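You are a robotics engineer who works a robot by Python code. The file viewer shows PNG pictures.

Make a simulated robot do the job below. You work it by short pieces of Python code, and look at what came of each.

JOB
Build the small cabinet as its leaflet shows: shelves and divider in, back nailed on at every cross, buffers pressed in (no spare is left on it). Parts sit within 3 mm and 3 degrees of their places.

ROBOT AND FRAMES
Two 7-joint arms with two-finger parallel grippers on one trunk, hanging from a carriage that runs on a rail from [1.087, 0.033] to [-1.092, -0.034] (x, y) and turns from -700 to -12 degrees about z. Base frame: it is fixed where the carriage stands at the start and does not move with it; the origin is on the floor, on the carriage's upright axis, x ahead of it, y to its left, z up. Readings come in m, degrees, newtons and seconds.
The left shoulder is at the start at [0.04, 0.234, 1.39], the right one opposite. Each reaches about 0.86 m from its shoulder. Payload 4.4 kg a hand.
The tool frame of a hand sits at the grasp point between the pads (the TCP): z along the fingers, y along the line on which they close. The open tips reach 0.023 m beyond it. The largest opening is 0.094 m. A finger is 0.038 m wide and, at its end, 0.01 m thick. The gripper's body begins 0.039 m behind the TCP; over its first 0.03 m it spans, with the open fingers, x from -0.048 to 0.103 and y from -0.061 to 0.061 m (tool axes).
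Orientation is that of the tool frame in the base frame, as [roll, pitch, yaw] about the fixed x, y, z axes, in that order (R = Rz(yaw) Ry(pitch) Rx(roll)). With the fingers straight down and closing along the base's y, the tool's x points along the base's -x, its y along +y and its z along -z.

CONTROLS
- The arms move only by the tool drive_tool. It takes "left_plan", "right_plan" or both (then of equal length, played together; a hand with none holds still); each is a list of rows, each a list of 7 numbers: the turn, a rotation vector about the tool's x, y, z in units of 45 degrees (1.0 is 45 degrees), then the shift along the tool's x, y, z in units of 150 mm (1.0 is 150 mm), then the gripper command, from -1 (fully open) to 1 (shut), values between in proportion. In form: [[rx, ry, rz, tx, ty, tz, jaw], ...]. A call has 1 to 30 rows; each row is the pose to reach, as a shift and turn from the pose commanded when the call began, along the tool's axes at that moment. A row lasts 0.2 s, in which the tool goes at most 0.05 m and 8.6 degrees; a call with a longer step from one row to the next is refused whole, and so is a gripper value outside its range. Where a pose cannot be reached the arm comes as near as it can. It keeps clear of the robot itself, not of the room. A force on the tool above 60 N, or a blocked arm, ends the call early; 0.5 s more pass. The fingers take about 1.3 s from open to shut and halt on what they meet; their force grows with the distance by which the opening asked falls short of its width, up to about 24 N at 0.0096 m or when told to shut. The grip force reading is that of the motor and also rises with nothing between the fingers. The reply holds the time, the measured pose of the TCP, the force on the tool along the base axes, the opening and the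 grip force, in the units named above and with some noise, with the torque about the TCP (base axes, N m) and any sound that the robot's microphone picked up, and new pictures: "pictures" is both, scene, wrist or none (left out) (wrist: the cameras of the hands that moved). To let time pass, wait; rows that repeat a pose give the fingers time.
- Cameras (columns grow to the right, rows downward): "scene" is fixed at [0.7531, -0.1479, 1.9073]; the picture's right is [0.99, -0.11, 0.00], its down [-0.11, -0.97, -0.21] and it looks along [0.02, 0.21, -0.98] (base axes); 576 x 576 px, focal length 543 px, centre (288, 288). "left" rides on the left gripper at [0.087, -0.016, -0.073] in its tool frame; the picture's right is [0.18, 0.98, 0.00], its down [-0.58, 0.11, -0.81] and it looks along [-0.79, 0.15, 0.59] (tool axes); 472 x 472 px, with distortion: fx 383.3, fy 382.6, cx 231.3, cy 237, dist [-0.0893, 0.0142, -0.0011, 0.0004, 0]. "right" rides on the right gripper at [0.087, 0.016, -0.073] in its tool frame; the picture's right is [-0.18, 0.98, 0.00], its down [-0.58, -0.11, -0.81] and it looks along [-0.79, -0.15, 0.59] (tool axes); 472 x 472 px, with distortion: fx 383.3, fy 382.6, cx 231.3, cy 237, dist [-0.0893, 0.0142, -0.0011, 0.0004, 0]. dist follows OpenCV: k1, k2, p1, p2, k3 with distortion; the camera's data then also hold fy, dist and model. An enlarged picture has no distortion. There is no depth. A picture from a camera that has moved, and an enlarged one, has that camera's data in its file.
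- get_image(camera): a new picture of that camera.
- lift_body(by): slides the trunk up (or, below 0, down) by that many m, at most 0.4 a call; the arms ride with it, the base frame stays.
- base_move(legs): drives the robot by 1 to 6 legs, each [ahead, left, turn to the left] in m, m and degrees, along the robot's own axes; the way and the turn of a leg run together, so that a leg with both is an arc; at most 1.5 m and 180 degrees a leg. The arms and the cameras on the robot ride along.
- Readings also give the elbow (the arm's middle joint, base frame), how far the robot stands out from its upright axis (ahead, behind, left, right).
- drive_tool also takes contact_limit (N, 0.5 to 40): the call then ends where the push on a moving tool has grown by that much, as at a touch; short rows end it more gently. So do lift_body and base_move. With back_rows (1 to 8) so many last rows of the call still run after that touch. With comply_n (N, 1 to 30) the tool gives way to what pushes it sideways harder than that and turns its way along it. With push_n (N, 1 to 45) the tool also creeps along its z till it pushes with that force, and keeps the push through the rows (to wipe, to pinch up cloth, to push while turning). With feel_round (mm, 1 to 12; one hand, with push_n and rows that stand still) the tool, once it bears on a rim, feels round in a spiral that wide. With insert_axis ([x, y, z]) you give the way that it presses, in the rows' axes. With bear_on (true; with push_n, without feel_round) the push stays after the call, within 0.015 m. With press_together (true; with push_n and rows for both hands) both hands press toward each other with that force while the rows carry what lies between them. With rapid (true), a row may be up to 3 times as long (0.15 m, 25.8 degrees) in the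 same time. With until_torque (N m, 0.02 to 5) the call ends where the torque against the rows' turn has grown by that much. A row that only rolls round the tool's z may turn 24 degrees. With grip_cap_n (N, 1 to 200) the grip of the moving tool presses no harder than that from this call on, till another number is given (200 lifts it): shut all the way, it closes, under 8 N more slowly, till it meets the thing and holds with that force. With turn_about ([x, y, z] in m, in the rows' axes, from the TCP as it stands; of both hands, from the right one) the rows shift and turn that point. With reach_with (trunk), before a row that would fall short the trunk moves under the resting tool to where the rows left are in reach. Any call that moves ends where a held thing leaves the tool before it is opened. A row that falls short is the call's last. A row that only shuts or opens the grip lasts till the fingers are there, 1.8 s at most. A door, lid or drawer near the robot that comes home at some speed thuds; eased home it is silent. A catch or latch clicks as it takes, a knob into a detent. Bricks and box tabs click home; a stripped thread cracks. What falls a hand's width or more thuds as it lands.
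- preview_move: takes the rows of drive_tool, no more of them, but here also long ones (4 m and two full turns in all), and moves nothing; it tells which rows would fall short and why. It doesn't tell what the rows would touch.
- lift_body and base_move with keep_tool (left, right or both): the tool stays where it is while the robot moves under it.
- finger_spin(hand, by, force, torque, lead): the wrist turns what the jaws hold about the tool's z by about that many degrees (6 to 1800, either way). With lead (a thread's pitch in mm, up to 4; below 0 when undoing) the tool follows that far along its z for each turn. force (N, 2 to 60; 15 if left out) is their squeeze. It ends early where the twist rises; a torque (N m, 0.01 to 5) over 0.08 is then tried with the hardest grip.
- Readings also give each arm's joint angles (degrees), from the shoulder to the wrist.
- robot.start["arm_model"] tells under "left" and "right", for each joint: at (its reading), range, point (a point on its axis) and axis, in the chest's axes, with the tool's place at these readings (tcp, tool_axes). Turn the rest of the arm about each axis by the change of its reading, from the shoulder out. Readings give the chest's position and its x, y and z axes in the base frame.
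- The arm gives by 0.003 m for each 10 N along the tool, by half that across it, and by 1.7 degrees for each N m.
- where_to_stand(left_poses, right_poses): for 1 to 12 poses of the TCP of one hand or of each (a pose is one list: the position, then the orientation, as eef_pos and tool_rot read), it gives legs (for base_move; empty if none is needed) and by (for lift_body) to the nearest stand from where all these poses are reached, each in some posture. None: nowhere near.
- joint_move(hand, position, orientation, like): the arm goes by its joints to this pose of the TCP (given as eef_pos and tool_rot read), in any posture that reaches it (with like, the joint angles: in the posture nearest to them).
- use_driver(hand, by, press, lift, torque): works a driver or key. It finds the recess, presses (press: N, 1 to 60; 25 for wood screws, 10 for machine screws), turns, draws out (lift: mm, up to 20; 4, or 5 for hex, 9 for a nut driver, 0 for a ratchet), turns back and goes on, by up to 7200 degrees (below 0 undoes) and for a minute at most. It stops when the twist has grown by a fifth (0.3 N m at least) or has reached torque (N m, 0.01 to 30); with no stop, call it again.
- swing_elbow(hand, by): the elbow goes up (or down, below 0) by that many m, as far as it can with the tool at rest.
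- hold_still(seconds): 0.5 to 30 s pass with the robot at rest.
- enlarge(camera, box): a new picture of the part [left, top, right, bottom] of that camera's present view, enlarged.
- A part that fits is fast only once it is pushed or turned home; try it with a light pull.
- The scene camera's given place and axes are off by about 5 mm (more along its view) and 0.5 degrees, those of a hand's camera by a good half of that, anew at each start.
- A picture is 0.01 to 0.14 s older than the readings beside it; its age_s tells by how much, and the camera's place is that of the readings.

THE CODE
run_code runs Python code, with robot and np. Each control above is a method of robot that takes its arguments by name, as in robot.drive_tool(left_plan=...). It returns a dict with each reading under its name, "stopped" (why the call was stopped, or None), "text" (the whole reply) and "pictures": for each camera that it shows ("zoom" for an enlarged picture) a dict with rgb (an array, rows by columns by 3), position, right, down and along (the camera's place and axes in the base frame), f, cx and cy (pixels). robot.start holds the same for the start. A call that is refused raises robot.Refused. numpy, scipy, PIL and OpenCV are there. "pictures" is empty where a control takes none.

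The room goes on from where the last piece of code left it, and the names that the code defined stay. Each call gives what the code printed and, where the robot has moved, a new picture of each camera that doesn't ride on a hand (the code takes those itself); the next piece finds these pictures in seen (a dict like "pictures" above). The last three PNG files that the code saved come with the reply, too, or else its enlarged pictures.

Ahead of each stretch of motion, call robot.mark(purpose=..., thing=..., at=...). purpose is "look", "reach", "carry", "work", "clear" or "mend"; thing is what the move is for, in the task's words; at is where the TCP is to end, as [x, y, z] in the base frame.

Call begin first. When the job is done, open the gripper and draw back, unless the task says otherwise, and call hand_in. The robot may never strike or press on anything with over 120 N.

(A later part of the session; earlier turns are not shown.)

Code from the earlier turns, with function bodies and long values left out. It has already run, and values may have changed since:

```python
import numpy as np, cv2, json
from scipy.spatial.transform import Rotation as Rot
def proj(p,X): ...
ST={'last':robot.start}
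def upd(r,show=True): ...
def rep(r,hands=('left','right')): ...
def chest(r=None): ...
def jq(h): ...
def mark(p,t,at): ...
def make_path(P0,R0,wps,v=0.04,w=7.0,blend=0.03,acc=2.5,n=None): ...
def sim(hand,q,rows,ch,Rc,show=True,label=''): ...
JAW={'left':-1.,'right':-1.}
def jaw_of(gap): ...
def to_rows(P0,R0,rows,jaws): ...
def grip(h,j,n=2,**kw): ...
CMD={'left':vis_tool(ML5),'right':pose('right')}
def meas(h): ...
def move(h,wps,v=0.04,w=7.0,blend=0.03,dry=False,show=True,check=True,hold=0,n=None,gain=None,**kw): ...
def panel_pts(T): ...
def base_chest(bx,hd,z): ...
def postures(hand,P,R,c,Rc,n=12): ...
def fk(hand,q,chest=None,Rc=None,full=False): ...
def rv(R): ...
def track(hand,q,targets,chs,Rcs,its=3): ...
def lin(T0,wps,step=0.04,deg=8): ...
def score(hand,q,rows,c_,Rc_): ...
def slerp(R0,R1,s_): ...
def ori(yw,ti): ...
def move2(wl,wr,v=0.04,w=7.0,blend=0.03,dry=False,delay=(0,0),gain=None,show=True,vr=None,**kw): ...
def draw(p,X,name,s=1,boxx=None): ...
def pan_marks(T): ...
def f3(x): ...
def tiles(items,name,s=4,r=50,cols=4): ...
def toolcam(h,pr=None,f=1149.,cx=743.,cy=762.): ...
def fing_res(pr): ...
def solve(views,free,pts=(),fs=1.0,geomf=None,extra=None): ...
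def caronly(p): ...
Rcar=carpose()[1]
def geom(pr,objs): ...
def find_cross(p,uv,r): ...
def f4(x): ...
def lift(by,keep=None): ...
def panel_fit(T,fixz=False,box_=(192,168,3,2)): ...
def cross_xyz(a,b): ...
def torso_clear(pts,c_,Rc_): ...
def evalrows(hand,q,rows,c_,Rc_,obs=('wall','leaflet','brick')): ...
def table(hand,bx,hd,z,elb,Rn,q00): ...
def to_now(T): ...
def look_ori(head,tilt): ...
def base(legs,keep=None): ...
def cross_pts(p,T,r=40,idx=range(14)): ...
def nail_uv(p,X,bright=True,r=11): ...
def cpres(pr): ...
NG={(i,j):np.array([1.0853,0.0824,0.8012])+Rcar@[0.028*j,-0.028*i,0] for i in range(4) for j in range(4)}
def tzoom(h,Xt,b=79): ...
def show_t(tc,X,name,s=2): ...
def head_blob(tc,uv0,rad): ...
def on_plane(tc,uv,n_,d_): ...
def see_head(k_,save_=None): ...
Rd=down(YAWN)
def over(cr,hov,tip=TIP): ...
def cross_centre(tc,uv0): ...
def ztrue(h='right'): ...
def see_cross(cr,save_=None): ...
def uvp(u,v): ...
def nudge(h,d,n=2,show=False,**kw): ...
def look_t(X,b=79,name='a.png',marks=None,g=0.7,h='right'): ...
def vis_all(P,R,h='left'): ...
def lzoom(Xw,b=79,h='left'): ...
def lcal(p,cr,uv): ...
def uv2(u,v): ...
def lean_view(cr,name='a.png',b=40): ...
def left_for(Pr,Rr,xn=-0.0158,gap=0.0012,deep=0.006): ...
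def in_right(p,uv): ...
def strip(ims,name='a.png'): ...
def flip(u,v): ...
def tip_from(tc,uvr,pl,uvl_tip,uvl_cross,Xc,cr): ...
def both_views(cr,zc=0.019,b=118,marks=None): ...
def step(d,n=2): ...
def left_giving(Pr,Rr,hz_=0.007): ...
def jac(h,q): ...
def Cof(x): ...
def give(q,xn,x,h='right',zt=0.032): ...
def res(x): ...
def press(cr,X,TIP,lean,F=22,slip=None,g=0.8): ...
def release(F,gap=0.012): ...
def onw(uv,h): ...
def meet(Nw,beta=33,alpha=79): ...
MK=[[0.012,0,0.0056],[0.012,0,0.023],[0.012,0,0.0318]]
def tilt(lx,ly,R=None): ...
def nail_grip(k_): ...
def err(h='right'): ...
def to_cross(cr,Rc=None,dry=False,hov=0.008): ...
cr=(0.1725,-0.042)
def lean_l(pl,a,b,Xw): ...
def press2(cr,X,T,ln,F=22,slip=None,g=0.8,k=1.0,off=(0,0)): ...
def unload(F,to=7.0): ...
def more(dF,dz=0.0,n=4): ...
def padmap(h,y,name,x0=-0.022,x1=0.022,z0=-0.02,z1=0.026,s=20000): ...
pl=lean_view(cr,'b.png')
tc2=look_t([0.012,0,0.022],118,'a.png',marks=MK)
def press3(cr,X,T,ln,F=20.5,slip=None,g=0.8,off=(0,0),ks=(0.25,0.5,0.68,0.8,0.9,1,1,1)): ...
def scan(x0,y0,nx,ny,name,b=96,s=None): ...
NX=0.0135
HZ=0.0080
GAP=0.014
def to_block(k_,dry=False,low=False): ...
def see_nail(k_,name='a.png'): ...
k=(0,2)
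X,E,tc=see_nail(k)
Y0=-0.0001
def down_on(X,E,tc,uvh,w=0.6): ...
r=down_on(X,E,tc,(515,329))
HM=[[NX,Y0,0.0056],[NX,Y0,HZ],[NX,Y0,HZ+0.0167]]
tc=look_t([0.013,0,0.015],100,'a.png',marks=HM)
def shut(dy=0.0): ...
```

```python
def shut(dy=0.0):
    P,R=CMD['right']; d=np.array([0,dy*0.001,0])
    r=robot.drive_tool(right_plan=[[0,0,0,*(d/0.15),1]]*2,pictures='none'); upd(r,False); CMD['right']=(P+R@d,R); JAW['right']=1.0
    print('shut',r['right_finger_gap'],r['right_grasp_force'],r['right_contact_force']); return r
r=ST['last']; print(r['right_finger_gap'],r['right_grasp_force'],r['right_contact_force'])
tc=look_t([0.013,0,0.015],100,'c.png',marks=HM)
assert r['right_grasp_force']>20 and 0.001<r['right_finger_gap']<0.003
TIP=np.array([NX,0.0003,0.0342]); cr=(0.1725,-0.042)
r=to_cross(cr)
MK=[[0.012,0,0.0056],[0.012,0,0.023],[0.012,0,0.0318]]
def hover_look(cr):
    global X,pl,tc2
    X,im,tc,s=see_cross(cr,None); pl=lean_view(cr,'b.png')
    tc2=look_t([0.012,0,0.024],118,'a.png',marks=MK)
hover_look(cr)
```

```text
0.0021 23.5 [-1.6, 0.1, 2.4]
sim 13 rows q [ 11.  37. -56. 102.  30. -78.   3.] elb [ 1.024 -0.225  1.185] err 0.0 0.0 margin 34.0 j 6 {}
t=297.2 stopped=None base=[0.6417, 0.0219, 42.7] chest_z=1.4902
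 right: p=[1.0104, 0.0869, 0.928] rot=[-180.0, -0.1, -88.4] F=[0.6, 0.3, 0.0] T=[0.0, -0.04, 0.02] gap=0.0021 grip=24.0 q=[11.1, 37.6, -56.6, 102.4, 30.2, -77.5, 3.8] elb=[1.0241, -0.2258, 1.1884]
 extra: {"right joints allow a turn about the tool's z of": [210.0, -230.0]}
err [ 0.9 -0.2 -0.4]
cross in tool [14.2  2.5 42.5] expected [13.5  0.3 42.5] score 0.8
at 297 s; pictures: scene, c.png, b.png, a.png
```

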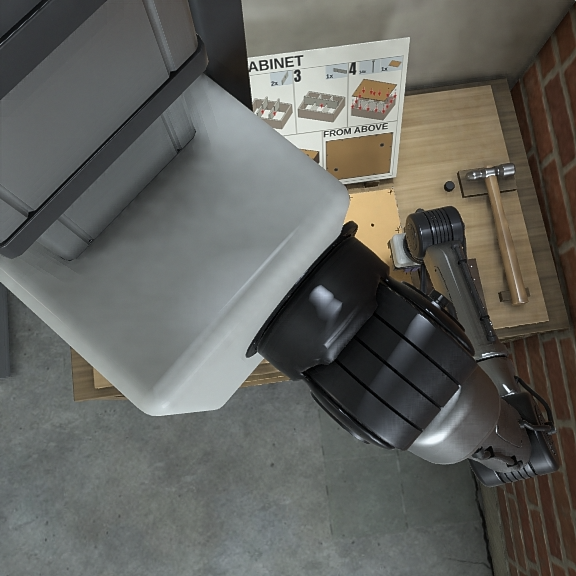

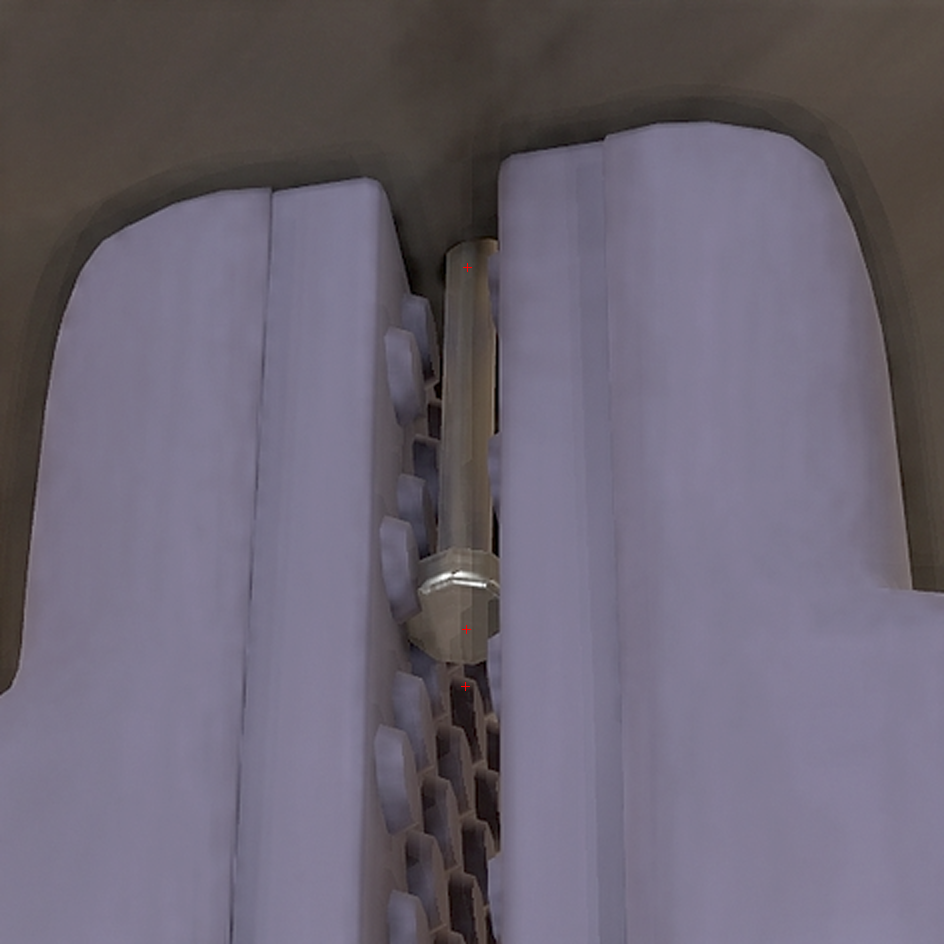

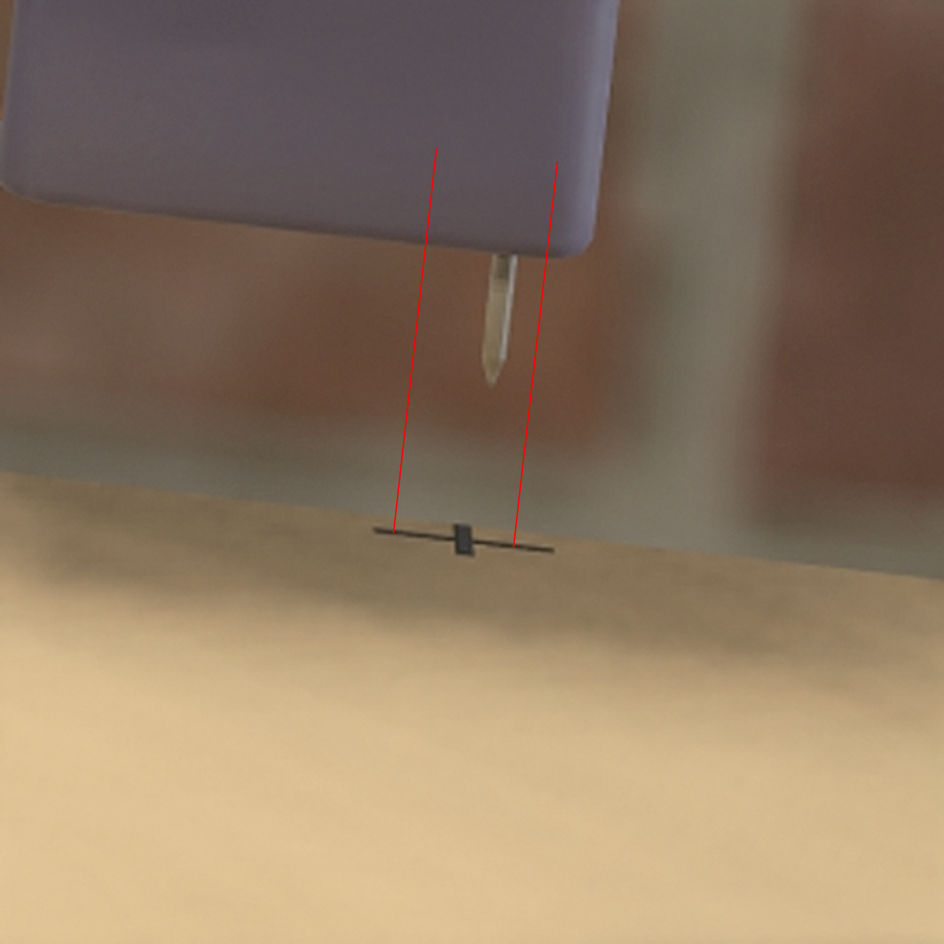

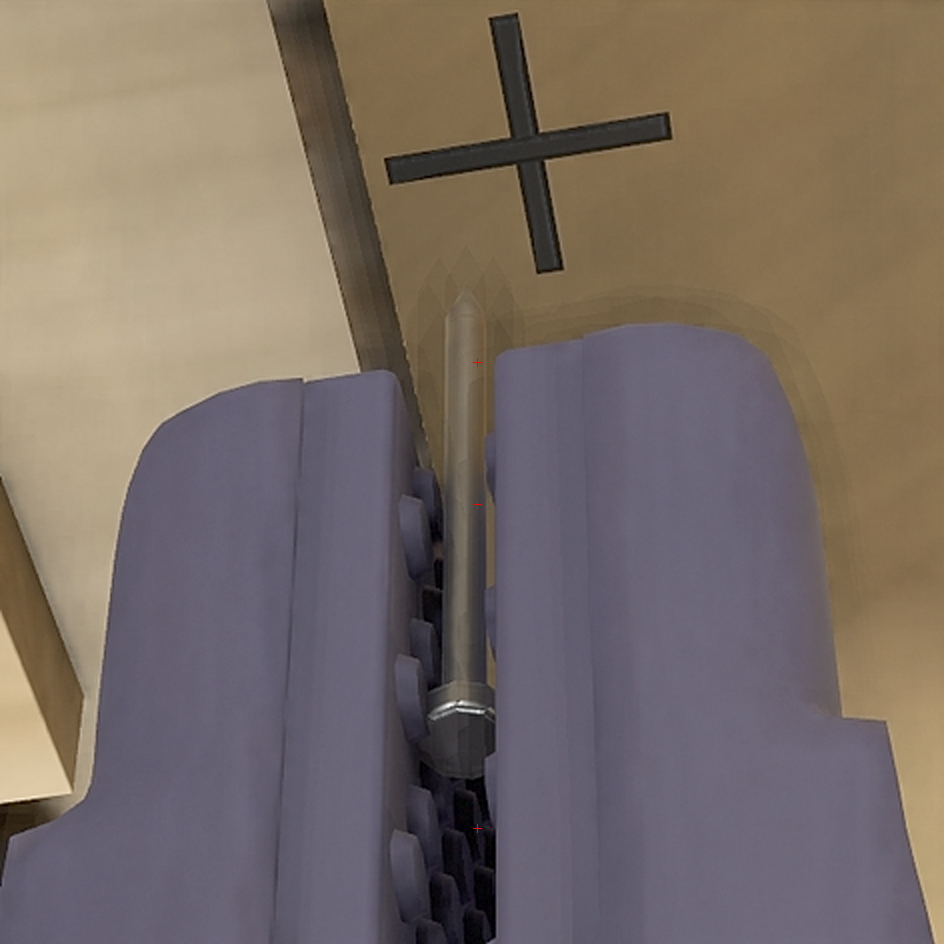

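```python
def aim(uvr,lt,ltop,lc):
    T_=tip_from(tc2,uv2(*uvr),pl,flip(*lt),flip(*lc),X,cr); lx=lean_l(pl,ltop,lt,cross_xyz(*cr))
    print('tip',(T_*1000).round(2),'cross',(X*1000).round(2),'lean',np.degrees(lx).round(1)); return T_,lx
T_,lx=aim((465,290),(491,387),(507,255),(463,539))
r=press3(cr,X,T_,(0,0),F=22.5)
ims=[both_views(cr,marks=MK)]; strip(ims)
```

```text
tip [14.94  0.04 32.48] cross [14.16  2.5  42.52] lean -0.5
press [ -2.    0.6 -10. ] 9.2 tilt [ 0. -0.  0.] F [-0.4, -0.17, 17.66] T [-0.24, -0.02, -0.01] p [1.0077, 0.0876, 0.9153] None {}
at 299 s; pictures: scene, a.png
```

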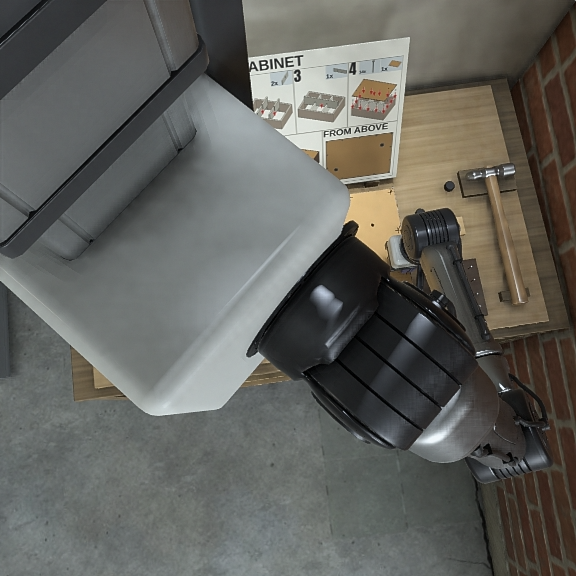

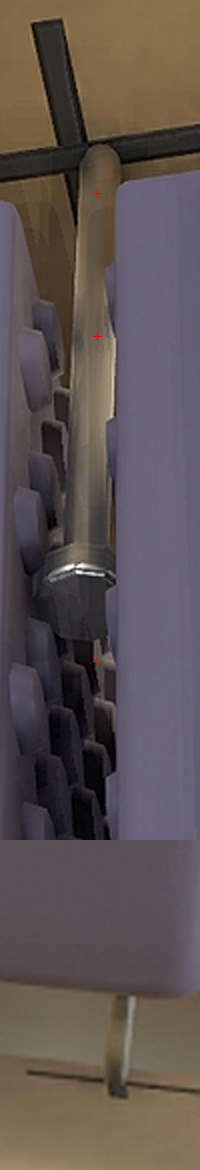

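```python
r=more(5,0,n=2); ims.append(both_views(cr,marks=MK))
if r['right_mean force'][2]>20.5:
    r=more(5,0,n=2); ims.append(both_views(cr,marks=MK))
strip(ims)
```

```text
more [0.5 0.5 1.9] F [-0.15, 0.59, 22.27] T [-0.27, 0.03, 0.0] p [1.0076, 0.0874, 0.915] gap 0.0021 None
more [0.5 0.5 1.9] F [-0.36, 0.31, 27.72] T [-0.39, 0.0, 0.0] p [1.0089, 0.088, 0.9136] gap 0.0021 None
at 301 s; pictures: scene, a.png
```

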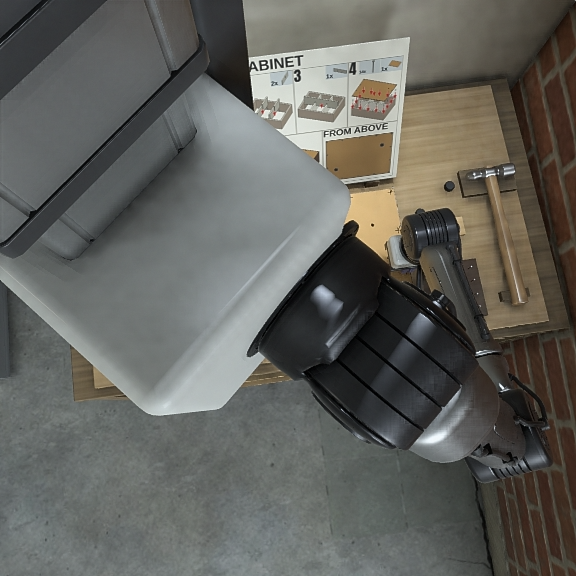

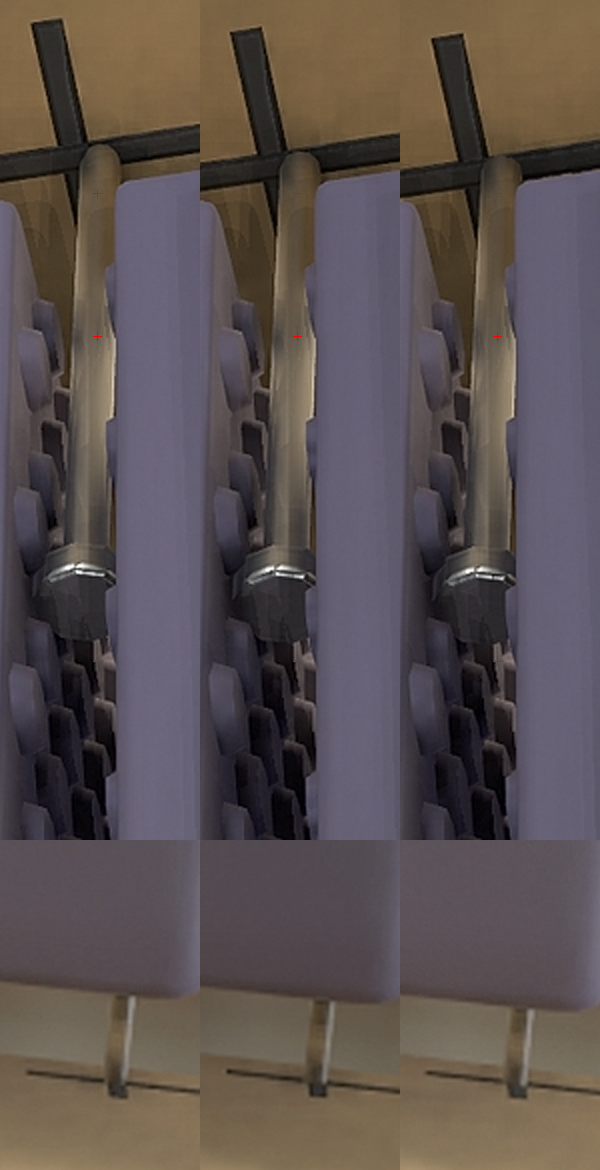

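```python
def ease(F,to,lat=(0,0),ks=(0.25,0.65,0.92,1,1,1)):
    P,R=CMD['right']; e=R.T@(ST['gv']*(F-to)+np.r_[lat,0]*0.001)
    mark('clear','nail',P+R@e+[0,0,0.04])
    r=robot.drive_tool(right_plan=[[0,0,0,*(e*k/0.15),1] for k in ks],pictures='none'); upd(r,False); CMD['right']=(P+R@e,R)
    print('ease',(R@e*1000).round(1),'F',r['right_mean force'],'T',r['right_wrist_torque'],'p',r['right_eef_pos'],r['stopped']); return r
r=ease(27.7,7,(0.3,0.3)); ims.append(both_views(cr,marks=MK)); strip(ims)
```

```text
ease [2.3 2.3 7.9] F [0.55, 0.86, 5.24] T [-0.08, -0.03, 0.01] p [1.006, 0.0879, 0.9146] None
at 303 s; pictures: scene, a.png
```

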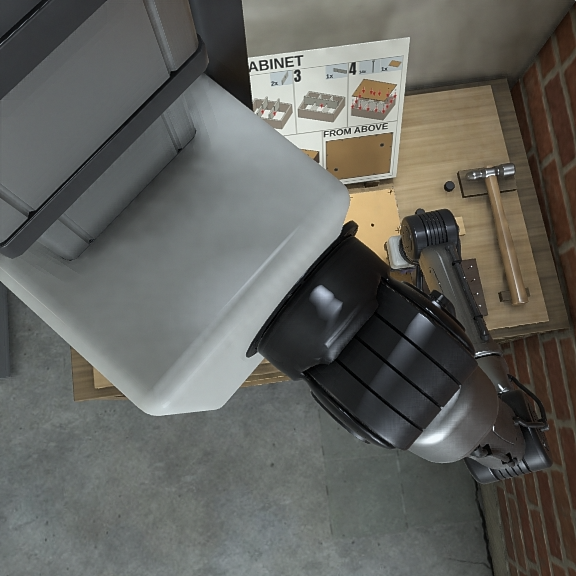

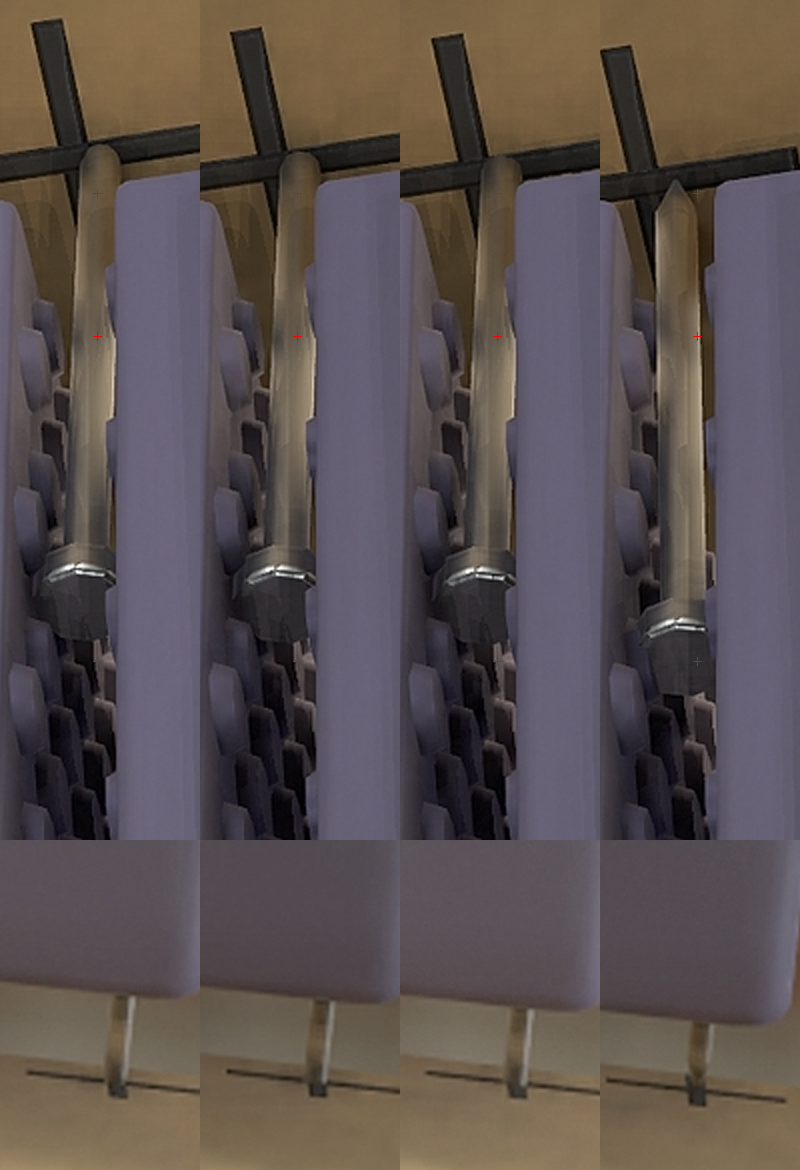

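```python
def push_to(F0,F,slip,ks=(0.3,0.55,0.72,0.86,1,1,1)):
    P,R=CMD['right']; gv=ST['gv']; c=gv[2]; tot=c*(F-F0)+slip
    def force(s): return s/c if s<(16-F0)*c else max(16-F0,(s-slip)/c)
    a=[R.T@np.r_[-gv[:2]*force(k*tot),-k*tot] for k in ks]
    mark('work','nail',P+[0,0,-slip])
    r=robot.drive_tool(right_plan=[[0,0,0,*(x/0.15),1] for x in a],pictures='none'); upd(r,False); CMD['right']=(P+R@a[-1],R)
    print('push',(R@a[-1]*1000).round(1),'F',r['right_mean force'],'T',r['right_wrist_torque'],'p',r['right_eef_pos'],r['stopped']); return r
print(ST['gv'])
r=push_to(5.2,22,0.0038+0.0015); ims=[ims[-1],both_views(cr,marks=MK)]; strip(ims)
```

```text
[0.0001 0.0001 0.0004]
push [ -1.6  -1.7 -11.7] F [-0.47, -0.26, 20.62] T [-0.07, 0.05, -0.04] p [1.0066, 0.0867, 0.9079] None
at 304 s; pictures: scene, a.png
```

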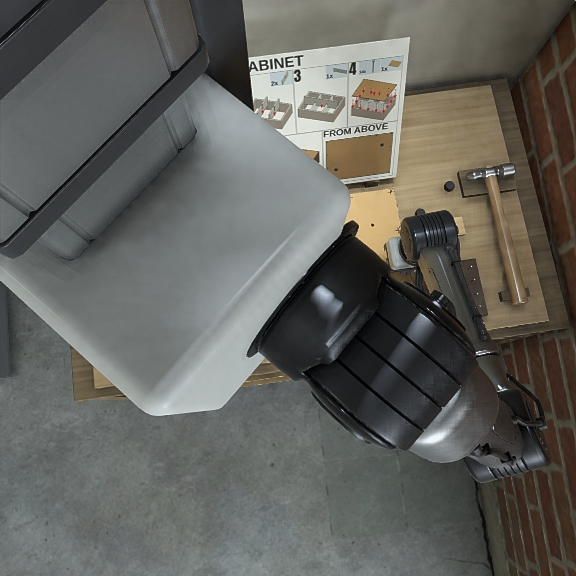

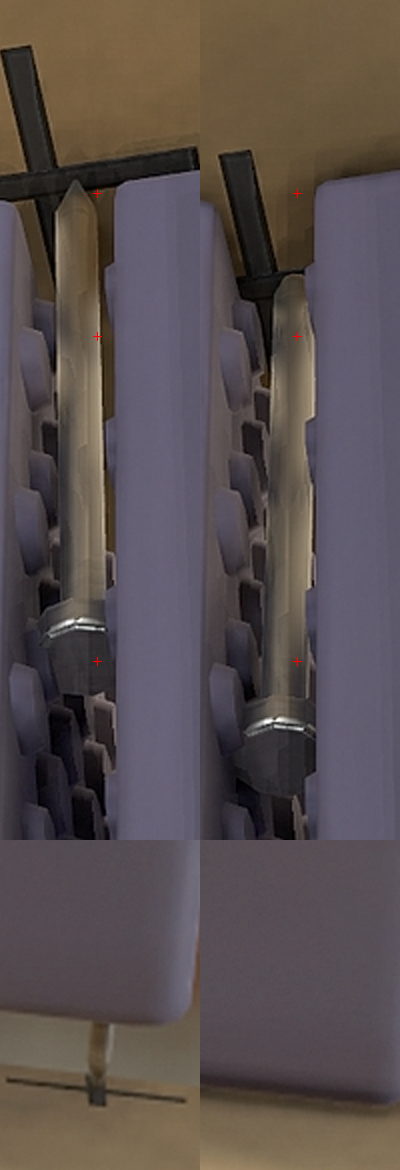

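```python
ULOG=[]
def ease_steps(F,to=4.0,dF=4.0,al=0.3,ff=(0,0),pics=True,nmax=9):
    F=np.array(F,float)
    for i in range(nmax):
        d=min(dF,F[2]-to)
        if d<0.8 and np.hypot(*F[:2])<0.9: break
        d=max(d,0); lat=al*F[:2]+(np.array(ff) if i==0 else 0)
        P,R=CMD['right']; e=R.T@(ST['gv']*d+np.r_[lat,0]*0.001)
        r=robot.drive_tool(right_plan=[[0,0,0,*(e/0.15),1]]*4,pictures='none'); upd(r,False); CMD['right']=(P+R@e,R)
        F=np.array(r['right_mean force']); ULOG.append((cr,R@e,F,r['right_wrist_torque']))
        print((R@e*1000).round(2),'F',F,'T',r['right_wrist_torque'],'p',r['right_eef_pos'])
        if pics: ims.append(both_views(cr,marks=MK))
    return F
mark('mend','nail',CMD['right'][0]+[0,0,0.008])
ims=[ims[-1]]; F=ease_steps([-0.47,-0.26,20.6],nmax=6); strip(ims)
```

```text
[0.25 0.32 1.52] F [ 1.13  0.08 15.61] T [-0.07, 0.0, 0.02] p [1.0066, 0.0867, 0.9078]
[0.73 0.42 1.52] F [-0.39 -0.71 13.49] T [-0.1, 0.03, -0.02] p [1.0067, 0.0867, 0.9078]
[0.27 0.18 1.52] F [-0.99 -0.11 11.06] T [-0.01, 0.04, -0.01] p [1.0067, 0.0867, 0.9078]
[0.09 0.36 1.52] F [-0.48 -0.84  5.9 ] T [0.01, 0.02, 0.02] p [1.0067, 0.0867, 0.9079]
[ 0.04 -0.06  0.72] F [-0.14  1.71  2.49] T [0.0, 0.03, -0.01] p [1.0067, 0.0867, 0.9079]
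[-0.04  0.51 -0.  ] F [-0.42 -0.33  3.45] T [-0.02, -0.01, 0.02] p [1.0067, 0.0867, 0.9079]
at 309 s; pictures: scene, a.png
```

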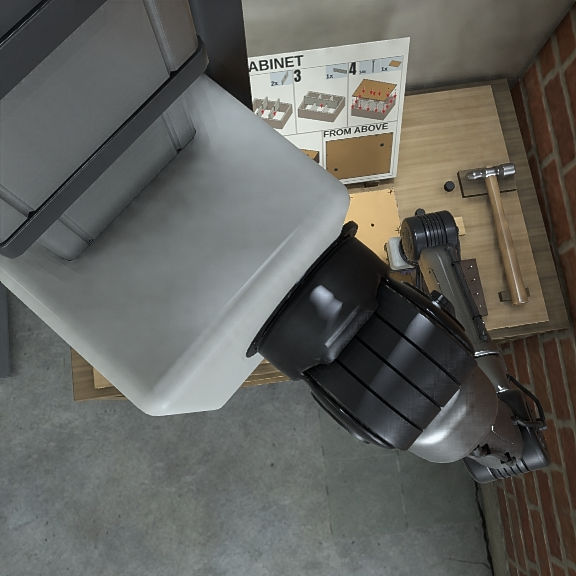

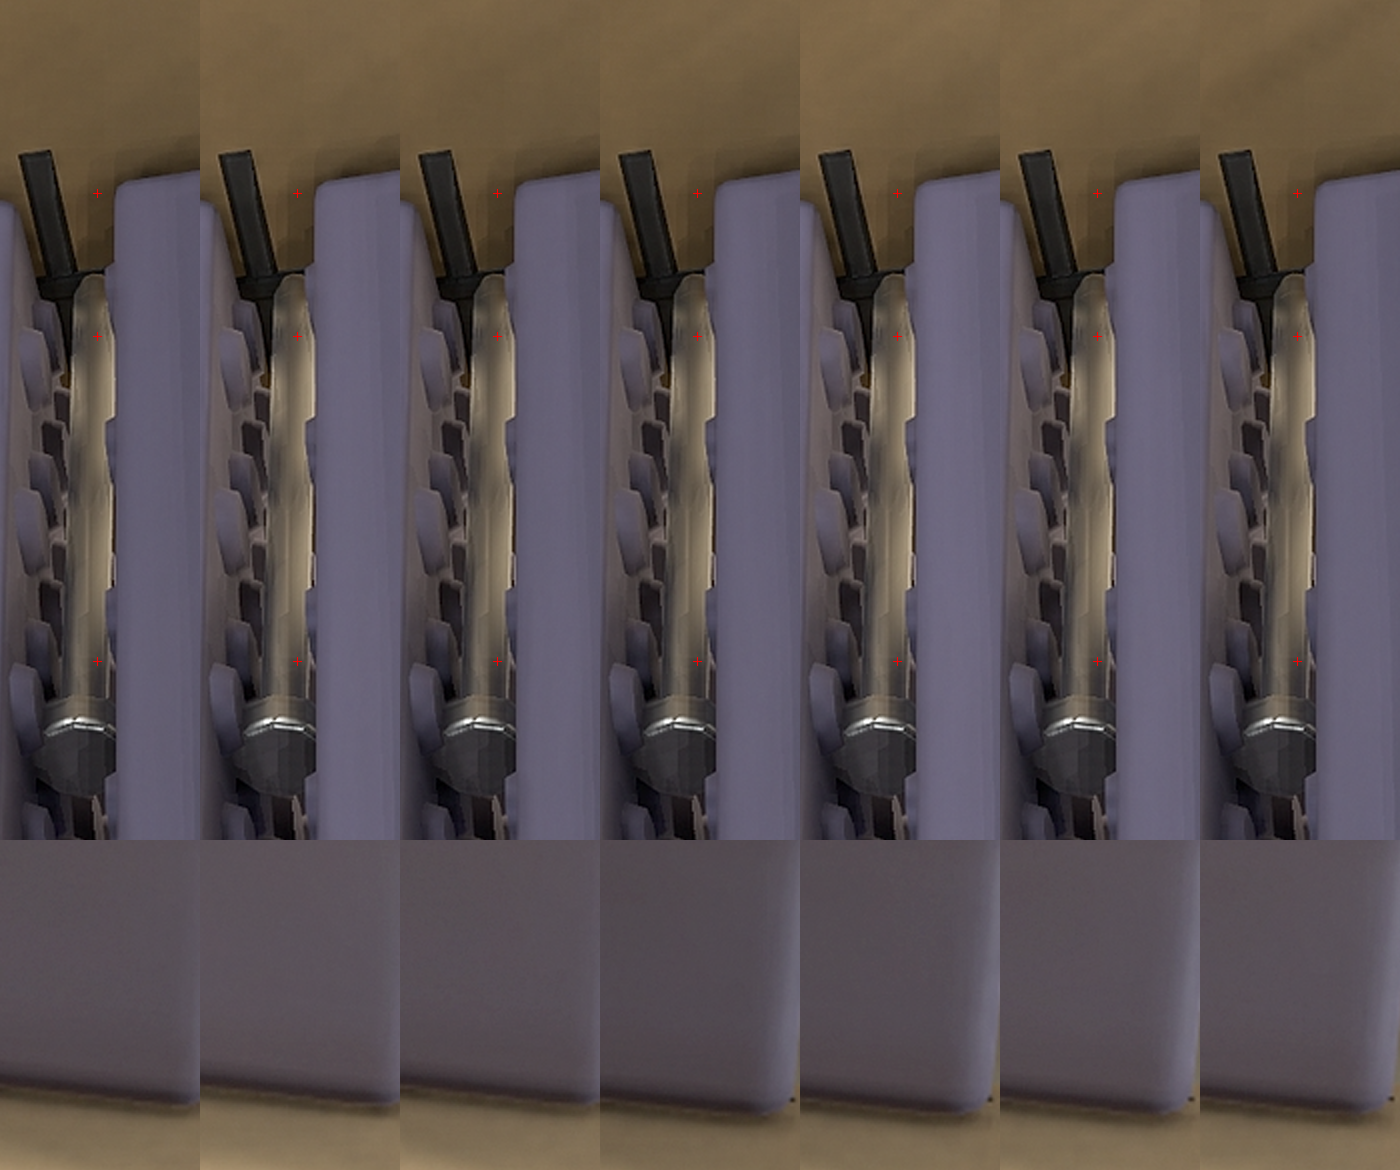

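```python
P,R=CMD['right']; mark('mend','back',P+[0.002,0.0007,0])
d=Rcar@[0.0022,0.0007,0.0004]
r=move('right',[(P+d,R)],n=2,hold=2,check=False,gain=0,show=False,pictures='none'); print(r['right_mean force'],r['right_eef_pos'])
tc2=look_t([0.012,0,0.024],118,'a.png',marks=MK)
```

```text
[-1.88, -1.66, 4.26] [1.009, 0.0884, 0.9068]
at 310 s; pictures: scene, a.png
```

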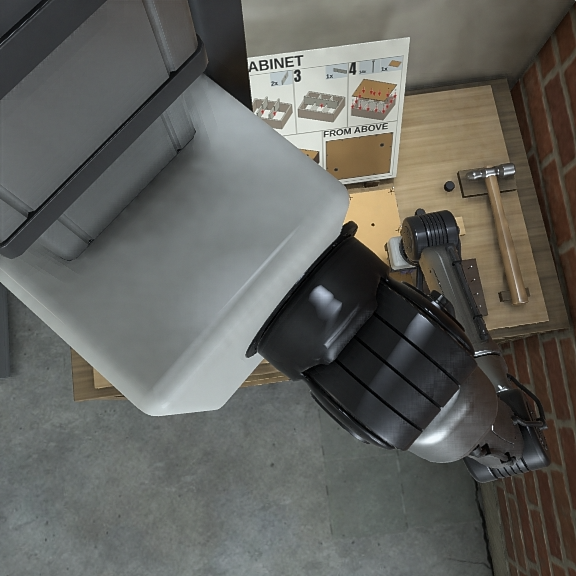

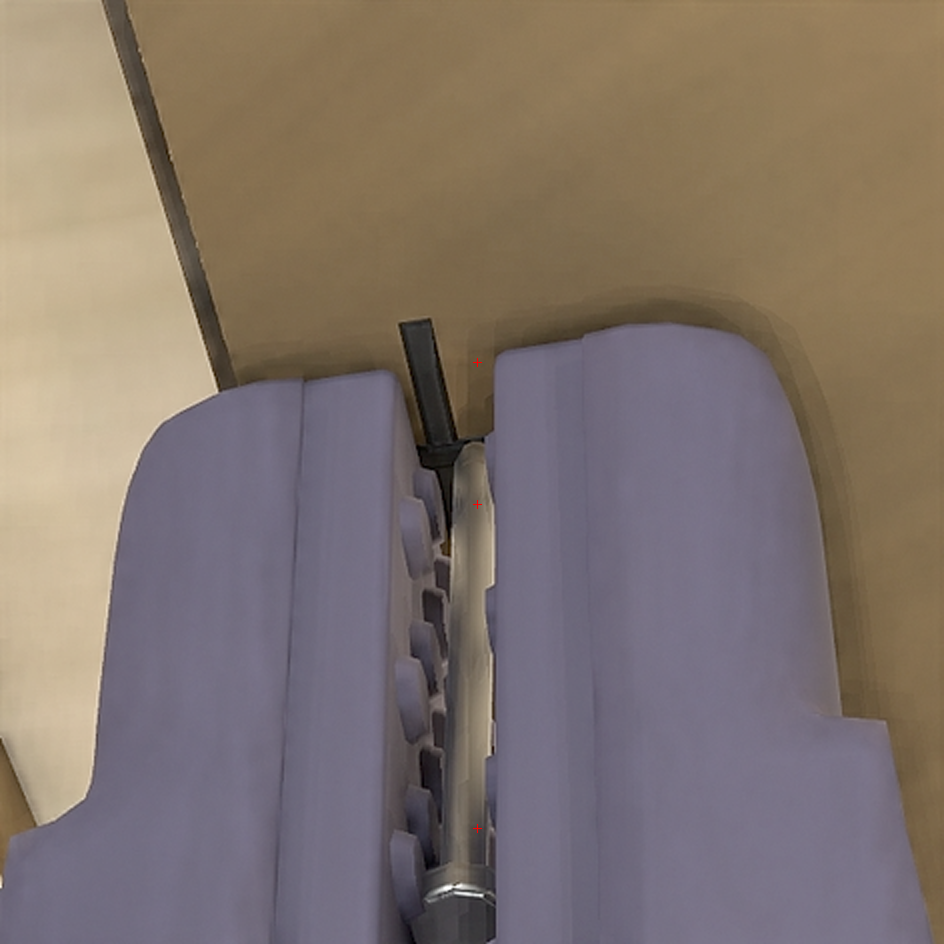

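```python
P,R=CMD['right']; Pm=np.mean([x[0] for x in meas('right')],0)
piv=np.array([0.0,-0.008,0.024]); Wp=P+R@piv-[0.0004,0.0003,0]
def rolled(a): Ra=Rot.from_rotvec(Rcar[:,1]*np.radians(a)).as_matrix()@R; return Wp-Ra@piv,Ra
R27=Rot.from_rotvec(Rcar[:,1]*np.radians(27)).as_matrix()@Rd
Tn=np.array([0.0142,-0.001,0.0338]); spot=cross_xyz(*cr)-Rcar[:,0]*0.010; P27=spot-R27@Tn
mark('mend','nail',P27)
rows=[rolled(2)+(0,),rolled(5)+(0,),rolled(8.5)+(0,)]
P8,R8=rolled(12); rows+=[(P8+[0,0,0.004],R8,0)]+make_path(P8+[0,0,0.004],R8,[(P27+[0,0,0.002],R27),(P27,R27)],0.02,7,0.003)
r=robot.drive_tool(right_plan=to_rows(P,R,rows,[1.0]*len(rows)),pictures='none'); upd(r,False); CMD['right']=rows[-1][:2]; rep(r,['right'])
print('err',(err()*1000).round(1))
tc2=look_t([0.012,0,0.016],118,'a.png',marks=MK); pl=lean_view(cr,'b.png',60)
```

```text
t=312.6 stopped=None base=[0.6417, 0.0219, 42.7] chest_z=1.4906
 right: p=[1.0137, 0.0888, 0.9154] rot=[153.3, 0.0, -88.2] F=[0.3, -0.3, 0.7] T=[0.01, -0.03, -0.01] gap=0.0021 grip=24.5 q=[14.2, 35.9, -51.7, 88.2, 62.3, -77.2, -15.9] elb=[1.0333, -0.2042, 1.1854]
 extra: {"right joints allow a turn about the tool's z of": [230.0, -160.0]}
err [0.1 0.6 0.8]
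at 313 s; pictures: scene, a.png, b.png
```

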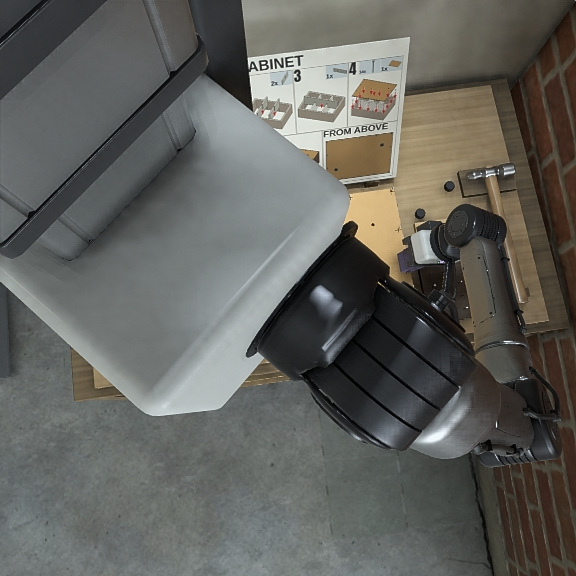

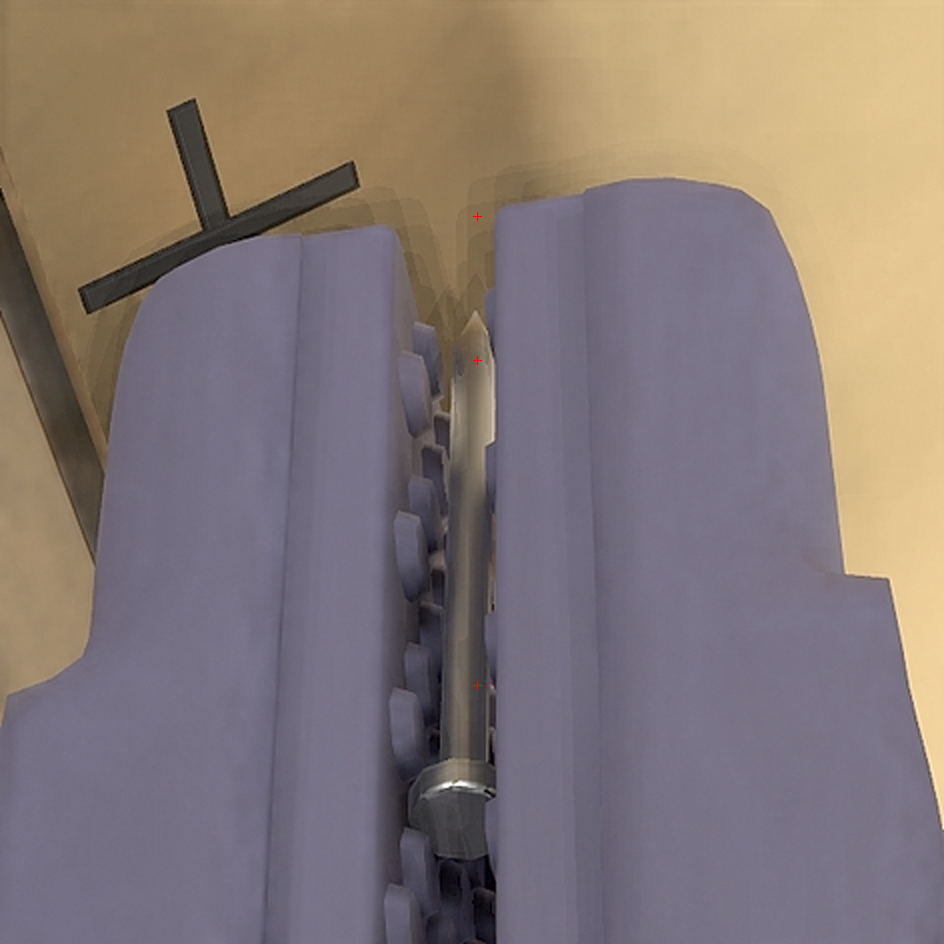

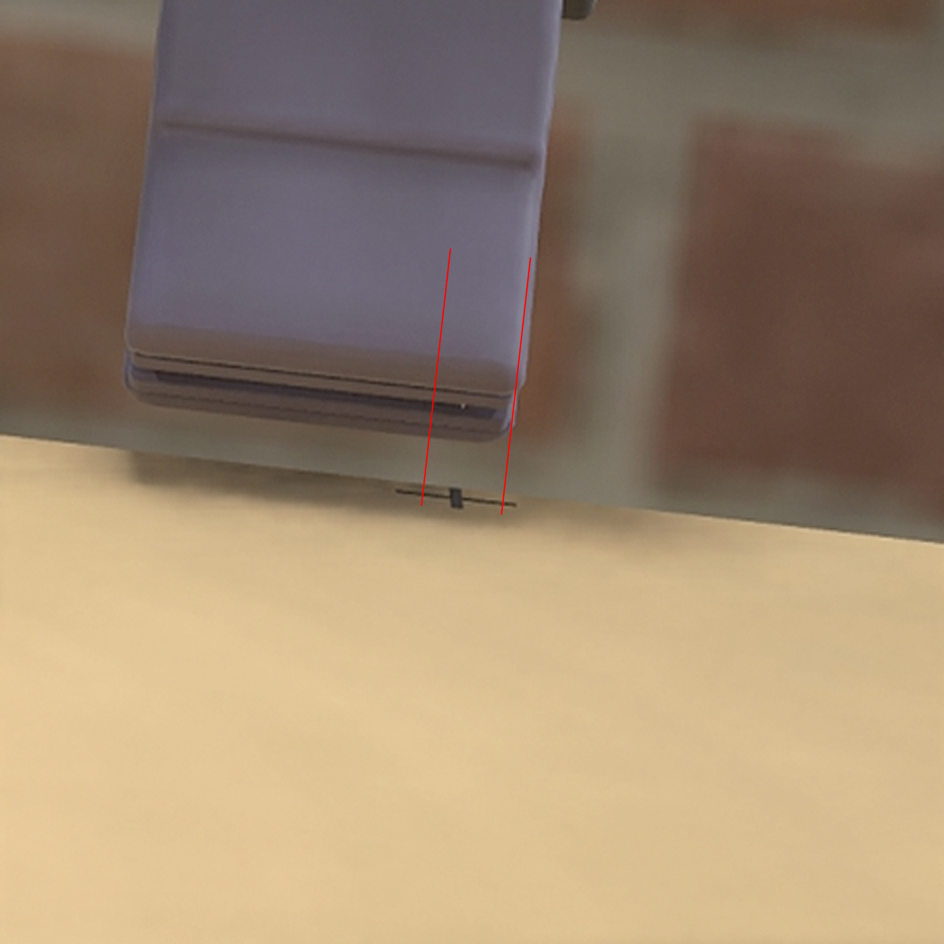

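```python
r=grip('right',jaw_of(0.0052),1,pictures='none')
tc2=look_t([0.012,0,0.02],118,'a.png',marks=MK)
```

```text
t=313.4 stopped=None base=[0.6417, 0.0219, 42.7] chest_z=1.4906
 right: p=[1.0134, 0.0889, 0.9152] rot=[153.3, 0.0, -88.2] F=[-0.9, -0.8, 0.5] T=[0.01, 0.0, -0.03] gap=0.0043 grip=0.0 q=[14.2, 35.9, -51.7, 88.2, 62.2, -77.2, -15.9] elb=[1.0333, -0.2042, 1.1854]
 extra: {'left_mean force': [0.37, 0.18, 0.19], 'right_mean force': [0.28, 0.41, 0.17], "right joints allow a turn about the tool's z of": [230.0, -160.0]}
at 313 s; pictures: scene, a.png
```

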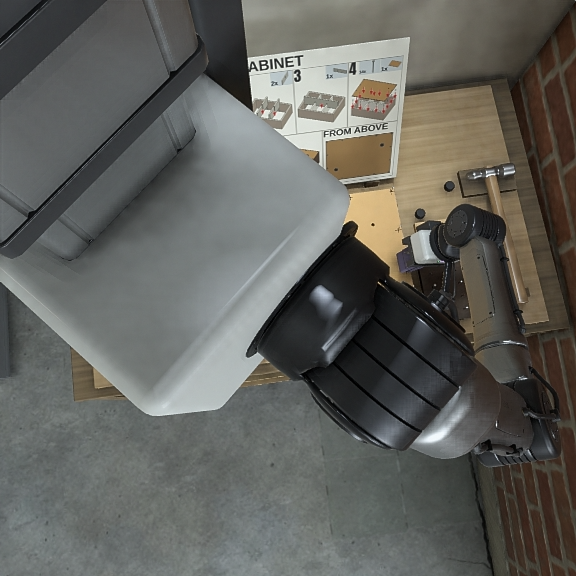

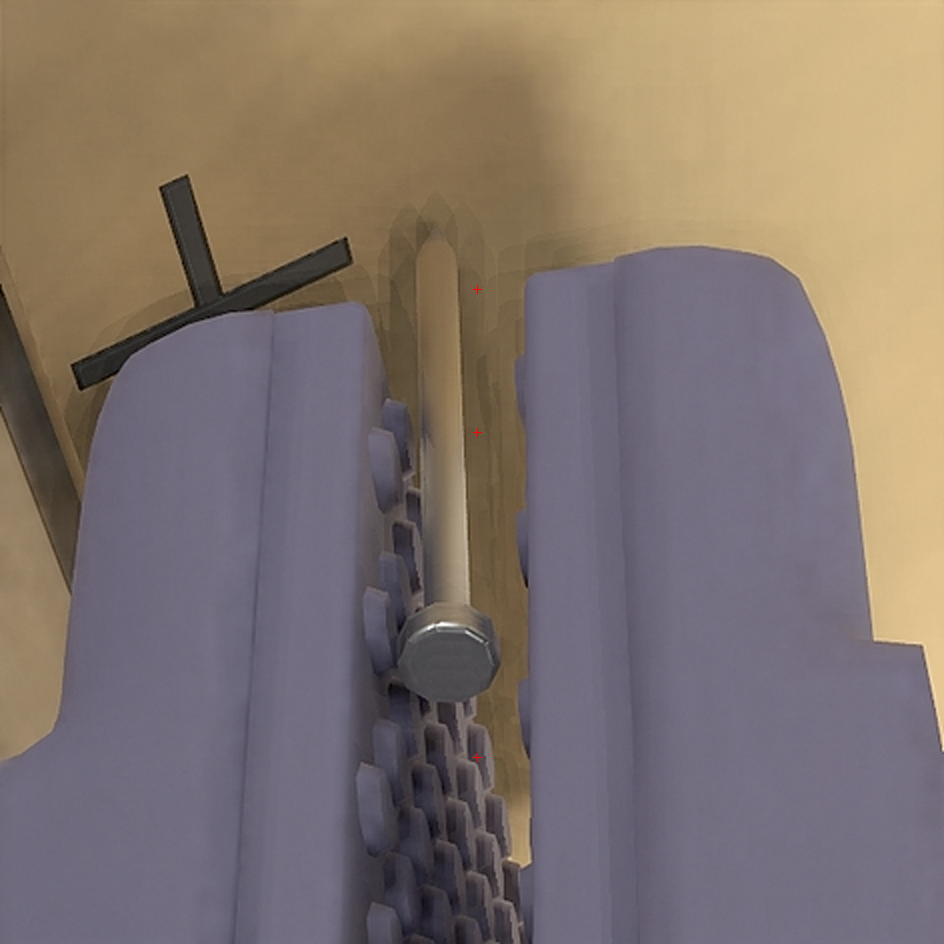

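```python
r=grip('right',1.0,2,pictures='none')
def upright(cr,Rc=None):
    Rc=Rd if Rc is None else Rc
    P,R=CMD['right']; Pe=cross_xyz(*cr)+[-0.0007,0,0.007]-Rc@TIP
    mark('carry','nail',Pe)
    Rm=slerp(R,Rc,0.5); Pm=cross_xyz(*cr)+[-0.005,0,0.014]-Rm@TIP
    r=move('right',[(P+[0,0,0.008],R),(Pm,Rm),(Pe+[0,0,0.008],Rc),(Pe,Rc)],v=0.02,w=7,blend=0.004,pictures='none',gain=0,show=False,check=False)
    print('err',(err()*1000).round(1),r['right_finger_gap'])
TIP=np.array([0.0143,-0.0003,0.0335]); upright(cr); hover_look(cr)
```

```text
t=314.2 stopped=None base=[0.6417, 0.0219, 42.7] chest_z=1.4906
 right: p=[1.0134, 0.0889, 0.9152] rot=[153.3, 0.0, -88.2] F=[-0.4, -0.8, 0.3] T=[0.0, -0.03, 0.05] gap=0.0023 grip=24.3 q=[14.2, 35.9, -51.7, 88.2, 62.2, -77.2, -15.9] elb=[1.0333, -0.2042, 1.1854]
 extra: {'left_mean force': [-0.23, -0.08, 0.05], 'right_mean force': [-0.03, -0.56, -0.06], "right joints allow a turn about the tool's z of": [230.0, -160.0]}
err [0.6 0.8 0.6] 0.0023
cross in tool [14.3 -0.7 40.1] expected [14.3 -1.  40.1] score 0.81
at 316 s; pictures: scene, b.png, a.png
```

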